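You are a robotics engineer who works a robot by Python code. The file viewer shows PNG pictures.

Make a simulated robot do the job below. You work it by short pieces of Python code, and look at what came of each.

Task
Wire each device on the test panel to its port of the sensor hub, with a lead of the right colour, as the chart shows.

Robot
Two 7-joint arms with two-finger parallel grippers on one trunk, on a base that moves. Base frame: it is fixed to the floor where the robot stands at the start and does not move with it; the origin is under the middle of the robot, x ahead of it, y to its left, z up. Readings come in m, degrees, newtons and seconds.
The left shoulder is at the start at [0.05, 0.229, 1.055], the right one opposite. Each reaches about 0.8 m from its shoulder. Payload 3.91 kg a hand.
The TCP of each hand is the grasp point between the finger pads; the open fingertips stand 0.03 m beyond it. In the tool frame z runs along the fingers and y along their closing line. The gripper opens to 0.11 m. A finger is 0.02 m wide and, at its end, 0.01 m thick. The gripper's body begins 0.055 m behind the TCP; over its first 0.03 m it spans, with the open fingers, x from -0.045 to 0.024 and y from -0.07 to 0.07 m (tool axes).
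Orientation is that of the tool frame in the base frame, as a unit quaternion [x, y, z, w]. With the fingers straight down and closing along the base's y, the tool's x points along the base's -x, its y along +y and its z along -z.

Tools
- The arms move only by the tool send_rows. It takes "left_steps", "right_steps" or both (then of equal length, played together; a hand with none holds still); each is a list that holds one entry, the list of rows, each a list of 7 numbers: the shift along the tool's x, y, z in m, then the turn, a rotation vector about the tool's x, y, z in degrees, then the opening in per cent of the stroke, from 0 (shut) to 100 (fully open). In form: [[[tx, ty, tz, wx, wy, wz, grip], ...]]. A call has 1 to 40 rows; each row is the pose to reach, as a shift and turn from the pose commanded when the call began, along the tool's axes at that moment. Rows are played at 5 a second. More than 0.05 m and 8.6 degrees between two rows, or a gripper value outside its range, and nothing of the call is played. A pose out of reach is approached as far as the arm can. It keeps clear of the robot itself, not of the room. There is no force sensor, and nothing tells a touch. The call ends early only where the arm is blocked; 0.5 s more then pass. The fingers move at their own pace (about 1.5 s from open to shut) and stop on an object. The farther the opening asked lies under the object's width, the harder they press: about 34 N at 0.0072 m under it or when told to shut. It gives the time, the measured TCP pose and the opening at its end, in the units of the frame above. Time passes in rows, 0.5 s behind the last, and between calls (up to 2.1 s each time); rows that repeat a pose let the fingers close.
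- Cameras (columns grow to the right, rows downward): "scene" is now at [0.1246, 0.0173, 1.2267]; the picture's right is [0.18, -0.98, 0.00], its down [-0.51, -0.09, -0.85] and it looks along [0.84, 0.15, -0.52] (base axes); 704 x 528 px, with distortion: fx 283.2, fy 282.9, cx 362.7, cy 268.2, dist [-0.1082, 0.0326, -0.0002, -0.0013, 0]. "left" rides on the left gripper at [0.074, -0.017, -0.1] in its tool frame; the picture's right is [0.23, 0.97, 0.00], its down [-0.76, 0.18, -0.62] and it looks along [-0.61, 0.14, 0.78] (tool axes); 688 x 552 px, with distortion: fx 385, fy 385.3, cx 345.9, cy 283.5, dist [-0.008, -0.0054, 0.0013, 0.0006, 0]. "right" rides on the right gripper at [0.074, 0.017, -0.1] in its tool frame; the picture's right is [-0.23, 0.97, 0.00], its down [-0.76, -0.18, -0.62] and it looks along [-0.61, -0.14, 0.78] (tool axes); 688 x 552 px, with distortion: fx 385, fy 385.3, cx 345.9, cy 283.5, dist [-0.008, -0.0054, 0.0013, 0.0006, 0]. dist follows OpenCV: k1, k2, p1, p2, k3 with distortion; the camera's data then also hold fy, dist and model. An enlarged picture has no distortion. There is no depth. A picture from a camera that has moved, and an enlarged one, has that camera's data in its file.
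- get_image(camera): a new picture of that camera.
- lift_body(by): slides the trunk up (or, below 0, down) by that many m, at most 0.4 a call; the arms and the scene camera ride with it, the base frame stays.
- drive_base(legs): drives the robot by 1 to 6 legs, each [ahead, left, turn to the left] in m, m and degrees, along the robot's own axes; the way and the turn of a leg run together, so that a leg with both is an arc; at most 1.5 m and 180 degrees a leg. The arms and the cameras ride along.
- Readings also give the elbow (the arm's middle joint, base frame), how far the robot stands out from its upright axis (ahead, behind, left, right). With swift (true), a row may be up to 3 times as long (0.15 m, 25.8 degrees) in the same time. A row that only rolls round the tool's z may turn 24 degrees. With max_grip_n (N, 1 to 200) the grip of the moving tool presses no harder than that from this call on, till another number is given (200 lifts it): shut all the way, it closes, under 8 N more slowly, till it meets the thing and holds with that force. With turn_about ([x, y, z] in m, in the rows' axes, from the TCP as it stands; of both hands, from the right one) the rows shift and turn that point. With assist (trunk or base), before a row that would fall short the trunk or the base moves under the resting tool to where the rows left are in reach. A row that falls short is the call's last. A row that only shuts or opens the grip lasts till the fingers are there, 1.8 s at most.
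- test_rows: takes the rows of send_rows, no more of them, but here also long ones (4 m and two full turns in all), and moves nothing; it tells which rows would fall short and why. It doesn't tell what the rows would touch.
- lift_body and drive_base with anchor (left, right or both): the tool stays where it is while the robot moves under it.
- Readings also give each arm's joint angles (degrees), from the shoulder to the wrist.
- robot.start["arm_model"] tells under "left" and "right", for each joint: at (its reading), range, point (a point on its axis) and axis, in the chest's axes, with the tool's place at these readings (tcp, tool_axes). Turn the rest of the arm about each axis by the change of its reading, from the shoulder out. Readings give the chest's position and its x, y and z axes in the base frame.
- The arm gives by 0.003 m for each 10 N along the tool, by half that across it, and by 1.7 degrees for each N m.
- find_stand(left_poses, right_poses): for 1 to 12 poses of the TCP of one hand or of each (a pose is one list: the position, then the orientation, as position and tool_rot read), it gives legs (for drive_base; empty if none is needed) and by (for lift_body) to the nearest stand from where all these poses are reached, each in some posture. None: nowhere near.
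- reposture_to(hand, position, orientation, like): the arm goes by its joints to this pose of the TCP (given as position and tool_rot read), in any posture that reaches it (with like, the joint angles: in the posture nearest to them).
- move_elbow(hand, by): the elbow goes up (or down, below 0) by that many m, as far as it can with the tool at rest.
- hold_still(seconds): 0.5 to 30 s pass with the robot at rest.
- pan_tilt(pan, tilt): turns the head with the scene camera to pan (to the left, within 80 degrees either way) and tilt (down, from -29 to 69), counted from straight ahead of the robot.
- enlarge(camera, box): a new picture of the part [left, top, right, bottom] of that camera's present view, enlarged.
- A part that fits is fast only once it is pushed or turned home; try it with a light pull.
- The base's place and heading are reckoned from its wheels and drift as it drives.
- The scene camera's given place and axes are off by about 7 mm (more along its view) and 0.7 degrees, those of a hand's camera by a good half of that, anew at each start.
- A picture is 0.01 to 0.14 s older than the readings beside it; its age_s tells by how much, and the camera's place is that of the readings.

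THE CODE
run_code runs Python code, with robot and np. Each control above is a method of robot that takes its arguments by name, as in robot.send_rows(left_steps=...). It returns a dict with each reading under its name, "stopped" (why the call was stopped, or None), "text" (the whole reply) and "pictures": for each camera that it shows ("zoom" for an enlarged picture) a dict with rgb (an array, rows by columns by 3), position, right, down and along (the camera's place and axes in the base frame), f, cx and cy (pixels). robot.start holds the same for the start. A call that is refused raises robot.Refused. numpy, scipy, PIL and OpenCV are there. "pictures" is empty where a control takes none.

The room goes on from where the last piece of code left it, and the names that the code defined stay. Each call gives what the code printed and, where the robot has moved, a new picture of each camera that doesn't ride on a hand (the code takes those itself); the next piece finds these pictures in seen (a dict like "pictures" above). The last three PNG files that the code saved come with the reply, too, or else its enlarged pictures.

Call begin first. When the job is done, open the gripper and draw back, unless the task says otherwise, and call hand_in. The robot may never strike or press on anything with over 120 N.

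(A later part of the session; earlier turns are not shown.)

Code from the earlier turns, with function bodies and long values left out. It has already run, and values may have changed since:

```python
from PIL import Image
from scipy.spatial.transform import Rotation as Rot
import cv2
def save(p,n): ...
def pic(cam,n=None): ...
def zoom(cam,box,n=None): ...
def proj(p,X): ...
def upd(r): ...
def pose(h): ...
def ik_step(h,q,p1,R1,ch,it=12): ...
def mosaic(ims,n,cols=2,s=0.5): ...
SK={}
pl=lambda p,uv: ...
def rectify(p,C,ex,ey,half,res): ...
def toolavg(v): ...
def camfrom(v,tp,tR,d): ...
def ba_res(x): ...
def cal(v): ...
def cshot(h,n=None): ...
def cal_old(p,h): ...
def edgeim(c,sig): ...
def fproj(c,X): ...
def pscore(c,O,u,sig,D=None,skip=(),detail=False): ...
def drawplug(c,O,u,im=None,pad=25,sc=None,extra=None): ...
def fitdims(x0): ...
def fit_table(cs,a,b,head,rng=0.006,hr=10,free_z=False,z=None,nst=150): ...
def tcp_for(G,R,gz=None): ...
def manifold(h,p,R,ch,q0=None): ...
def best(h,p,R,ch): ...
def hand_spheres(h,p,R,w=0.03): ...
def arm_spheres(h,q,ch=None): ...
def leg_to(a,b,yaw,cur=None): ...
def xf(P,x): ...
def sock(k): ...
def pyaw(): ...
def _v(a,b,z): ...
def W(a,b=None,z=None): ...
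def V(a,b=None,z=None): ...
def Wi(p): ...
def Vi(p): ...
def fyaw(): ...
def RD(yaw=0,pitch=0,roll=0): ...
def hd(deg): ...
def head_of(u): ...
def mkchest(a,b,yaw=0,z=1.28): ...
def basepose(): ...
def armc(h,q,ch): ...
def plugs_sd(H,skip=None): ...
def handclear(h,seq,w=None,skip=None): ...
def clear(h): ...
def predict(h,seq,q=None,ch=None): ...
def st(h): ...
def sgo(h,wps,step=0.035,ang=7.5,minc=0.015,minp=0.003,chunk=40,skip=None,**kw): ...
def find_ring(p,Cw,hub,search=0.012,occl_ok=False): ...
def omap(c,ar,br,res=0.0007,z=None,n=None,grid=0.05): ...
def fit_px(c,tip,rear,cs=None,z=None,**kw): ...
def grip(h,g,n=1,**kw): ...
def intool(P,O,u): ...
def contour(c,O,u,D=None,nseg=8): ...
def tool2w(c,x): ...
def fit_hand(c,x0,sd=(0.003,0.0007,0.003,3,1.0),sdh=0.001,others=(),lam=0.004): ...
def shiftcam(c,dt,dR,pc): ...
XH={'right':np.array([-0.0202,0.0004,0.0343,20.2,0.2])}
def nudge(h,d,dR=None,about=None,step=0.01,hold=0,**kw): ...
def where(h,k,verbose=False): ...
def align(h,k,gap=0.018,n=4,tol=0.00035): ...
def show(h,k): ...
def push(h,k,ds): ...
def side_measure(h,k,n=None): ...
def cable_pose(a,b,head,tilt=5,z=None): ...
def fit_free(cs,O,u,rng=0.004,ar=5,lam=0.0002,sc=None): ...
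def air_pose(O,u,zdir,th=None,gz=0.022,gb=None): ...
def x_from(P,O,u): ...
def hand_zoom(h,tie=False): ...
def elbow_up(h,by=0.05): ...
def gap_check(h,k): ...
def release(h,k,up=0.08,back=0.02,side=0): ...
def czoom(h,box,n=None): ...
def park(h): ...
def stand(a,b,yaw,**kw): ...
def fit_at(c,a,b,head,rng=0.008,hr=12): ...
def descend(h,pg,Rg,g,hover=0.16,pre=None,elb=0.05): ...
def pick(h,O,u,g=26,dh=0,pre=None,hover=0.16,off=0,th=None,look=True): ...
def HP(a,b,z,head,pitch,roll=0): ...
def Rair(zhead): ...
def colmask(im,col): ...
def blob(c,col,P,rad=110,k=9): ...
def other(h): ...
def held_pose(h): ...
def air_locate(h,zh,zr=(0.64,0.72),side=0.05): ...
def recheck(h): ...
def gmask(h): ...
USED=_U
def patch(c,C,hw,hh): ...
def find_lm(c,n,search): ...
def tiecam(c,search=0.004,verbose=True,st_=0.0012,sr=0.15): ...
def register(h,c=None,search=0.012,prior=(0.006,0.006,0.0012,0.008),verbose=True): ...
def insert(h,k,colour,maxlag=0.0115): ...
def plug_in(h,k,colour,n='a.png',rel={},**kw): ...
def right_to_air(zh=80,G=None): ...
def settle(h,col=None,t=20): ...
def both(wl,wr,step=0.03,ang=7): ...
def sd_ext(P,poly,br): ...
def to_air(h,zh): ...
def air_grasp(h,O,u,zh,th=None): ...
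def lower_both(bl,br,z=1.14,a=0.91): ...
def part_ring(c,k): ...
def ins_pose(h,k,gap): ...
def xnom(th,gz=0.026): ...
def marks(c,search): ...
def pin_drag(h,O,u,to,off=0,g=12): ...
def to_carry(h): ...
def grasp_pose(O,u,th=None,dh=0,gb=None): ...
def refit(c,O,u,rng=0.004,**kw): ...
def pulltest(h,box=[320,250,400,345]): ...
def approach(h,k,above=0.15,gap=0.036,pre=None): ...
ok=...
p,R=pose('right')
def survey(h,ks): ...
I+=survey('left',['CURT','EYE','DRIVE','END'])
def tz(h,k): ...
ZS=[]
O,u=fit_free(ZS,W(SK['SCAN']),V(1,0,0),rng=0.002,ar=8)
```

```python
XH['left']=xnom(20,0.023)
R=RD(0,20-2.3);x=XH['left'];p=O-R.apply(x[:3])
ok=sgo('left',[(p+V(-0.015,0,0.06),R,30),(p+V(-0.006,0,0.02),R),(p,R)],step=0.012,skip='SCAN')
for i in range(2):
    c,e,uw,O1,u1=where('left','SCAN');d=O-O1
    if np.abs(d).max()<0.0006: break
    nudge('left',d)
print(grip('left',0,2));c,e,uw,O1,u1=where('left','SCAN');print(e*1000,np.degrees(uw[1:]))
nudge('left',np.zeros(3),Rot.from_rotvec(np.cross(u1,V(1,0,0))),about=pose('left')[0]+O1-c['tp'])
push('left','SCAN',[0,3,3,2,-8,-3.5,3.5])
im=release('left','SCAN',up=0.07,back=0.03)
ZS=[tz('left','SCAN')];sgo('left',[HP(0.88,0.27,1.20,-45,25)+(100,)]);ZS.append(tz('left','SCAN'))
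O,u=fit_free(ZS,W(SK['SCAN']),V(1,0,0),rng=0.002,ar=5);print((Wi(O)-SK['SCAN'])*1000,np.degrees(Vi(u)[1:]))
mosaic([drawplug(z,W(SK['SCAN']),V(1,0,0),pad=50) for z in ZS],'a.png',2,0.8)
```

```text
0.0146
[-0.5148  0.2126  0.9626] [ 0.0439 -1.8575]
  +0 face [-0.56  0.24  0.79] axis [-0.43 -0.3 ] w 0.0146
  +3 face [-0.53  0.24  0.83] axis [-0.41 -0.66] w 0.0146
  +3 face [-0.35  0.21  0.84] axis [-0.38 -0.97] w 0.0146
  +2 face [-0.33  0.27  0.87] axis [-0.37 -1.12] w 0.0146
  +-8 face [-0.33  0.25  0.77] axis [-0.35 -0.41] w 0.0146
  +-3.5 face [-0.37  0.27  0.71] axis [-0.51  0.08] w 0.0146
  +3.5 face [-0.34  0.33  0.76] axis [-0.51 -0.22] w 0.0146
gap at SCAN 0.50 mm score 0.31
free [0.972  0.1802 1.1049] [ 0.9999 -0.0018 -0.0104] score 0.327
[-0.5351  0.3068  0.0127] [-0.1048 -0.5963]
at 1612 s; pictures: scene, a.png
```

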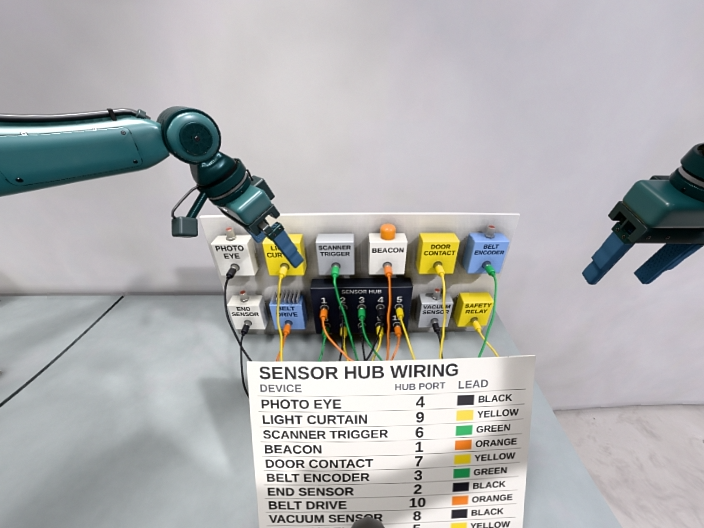

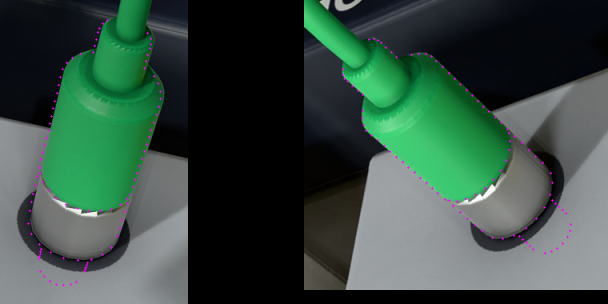

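```python
p,R=pose('left');sgo('left',[(p+V(-0.03,0.02,0.06),RD(-20,15))]);park('left');grip('left',100);grip('right',100)
r=upd(robot.drive_base(legs=[[-0.12,0.0,0]]));print(r['stopped'],basepose())
upd(robot.pan_tilt(pan=0,tilt=35));upd(robot.hold_still(seconds=3));Sf=pic('scene')
zoom('scene',[200,170,520,470],'a.png')
print('chart corners expected at px',proj(Sf,W([[0.7006,0.29,1.13],[0.705,-0.125,1.125],[0.562,0.292,0.863],[0.562,-0.127,0.862]])).round(0).tolist())
print(USED);st('left');st('right')
upd(robot.pan_tilt(pan=45,tilt=35));pic('scene','b.png');upd(robot.pan_tilt(pan=0,tilt=35))
```

```text
None (0.20962668140029597, 0.13068078808147468, -0.7826688285168286)
chart corners expected at px [[267.0, 294.0], [503.0, 292.0], [277.0, 447.0], [492.0, 441.0]]
{'8': 'black', 'VAC': 'black', '10': 'orange', 'DRIVE': 'orange', '7': 'yellow', 'DOOR': 'yellow', '2': 'black', 'END': 'black', '6': 'green', 'SCAN': 'green', '9': 'yellow', 'CURT': 'yellow', '5': 'yellow', 'RELAY': 'yellow', '3': 'green', 'ENC': 'green', '4': 'black', 'EYE': 'black', '1': 'orange', 'BEACON': 'orange'}
left [0.6111 0.458  1.2694] hd -1.0 tilt 14.8 w 0.1096 [143, 70, -116, 114, 105, -94, 42] {'chart': 0.169, 'panel': 0.351, 'table': 0.389, 'plugs': 0.329, 'arm_chart': 0.35}
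right [ 0.6007 -0.203   1.2702] hd -0.8 tilt 15.0 w 0.1095 [134, 72, -106, 115, 103, -97, 43] {'chart': 0.141, 'panel': 0.359, 'table': 0.39, 'plugs': 0.337, 'arm_chart': 0.326}
at 1625 s; pictures: scene, a.png, b.png
```

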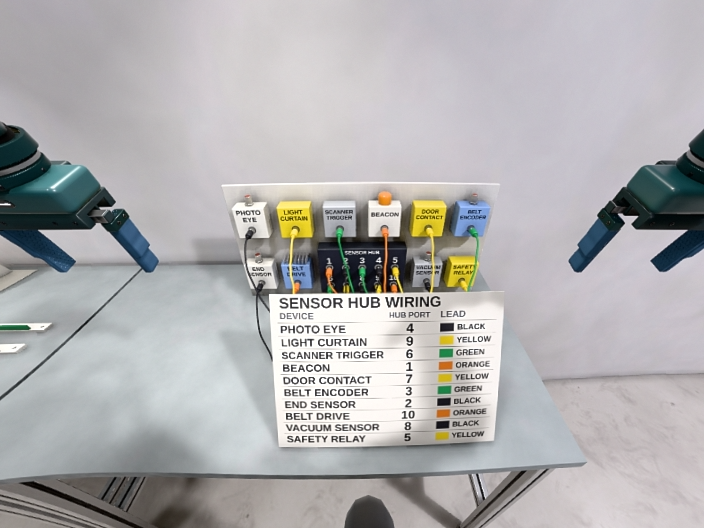

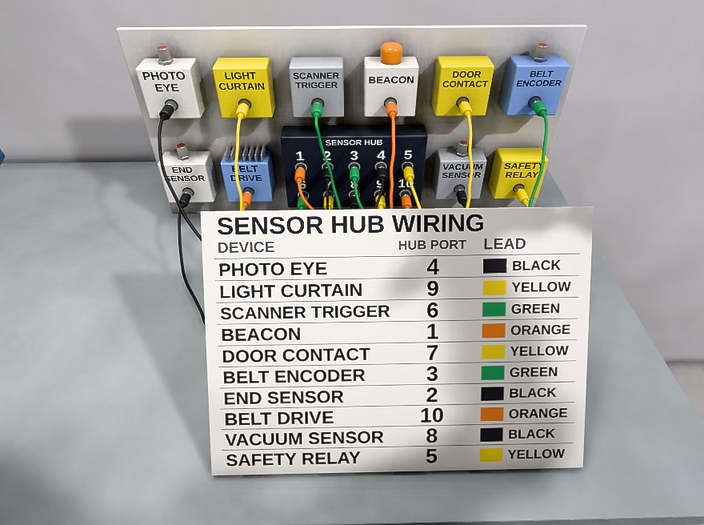

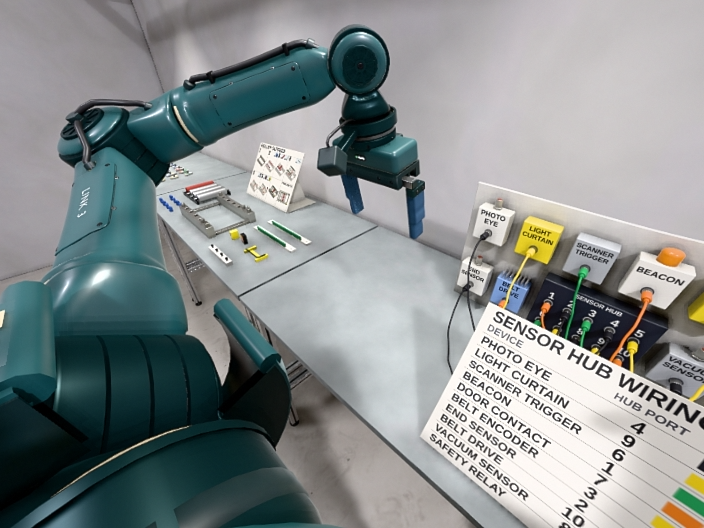

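Request:
hand_in()

```text
Handed in.
```

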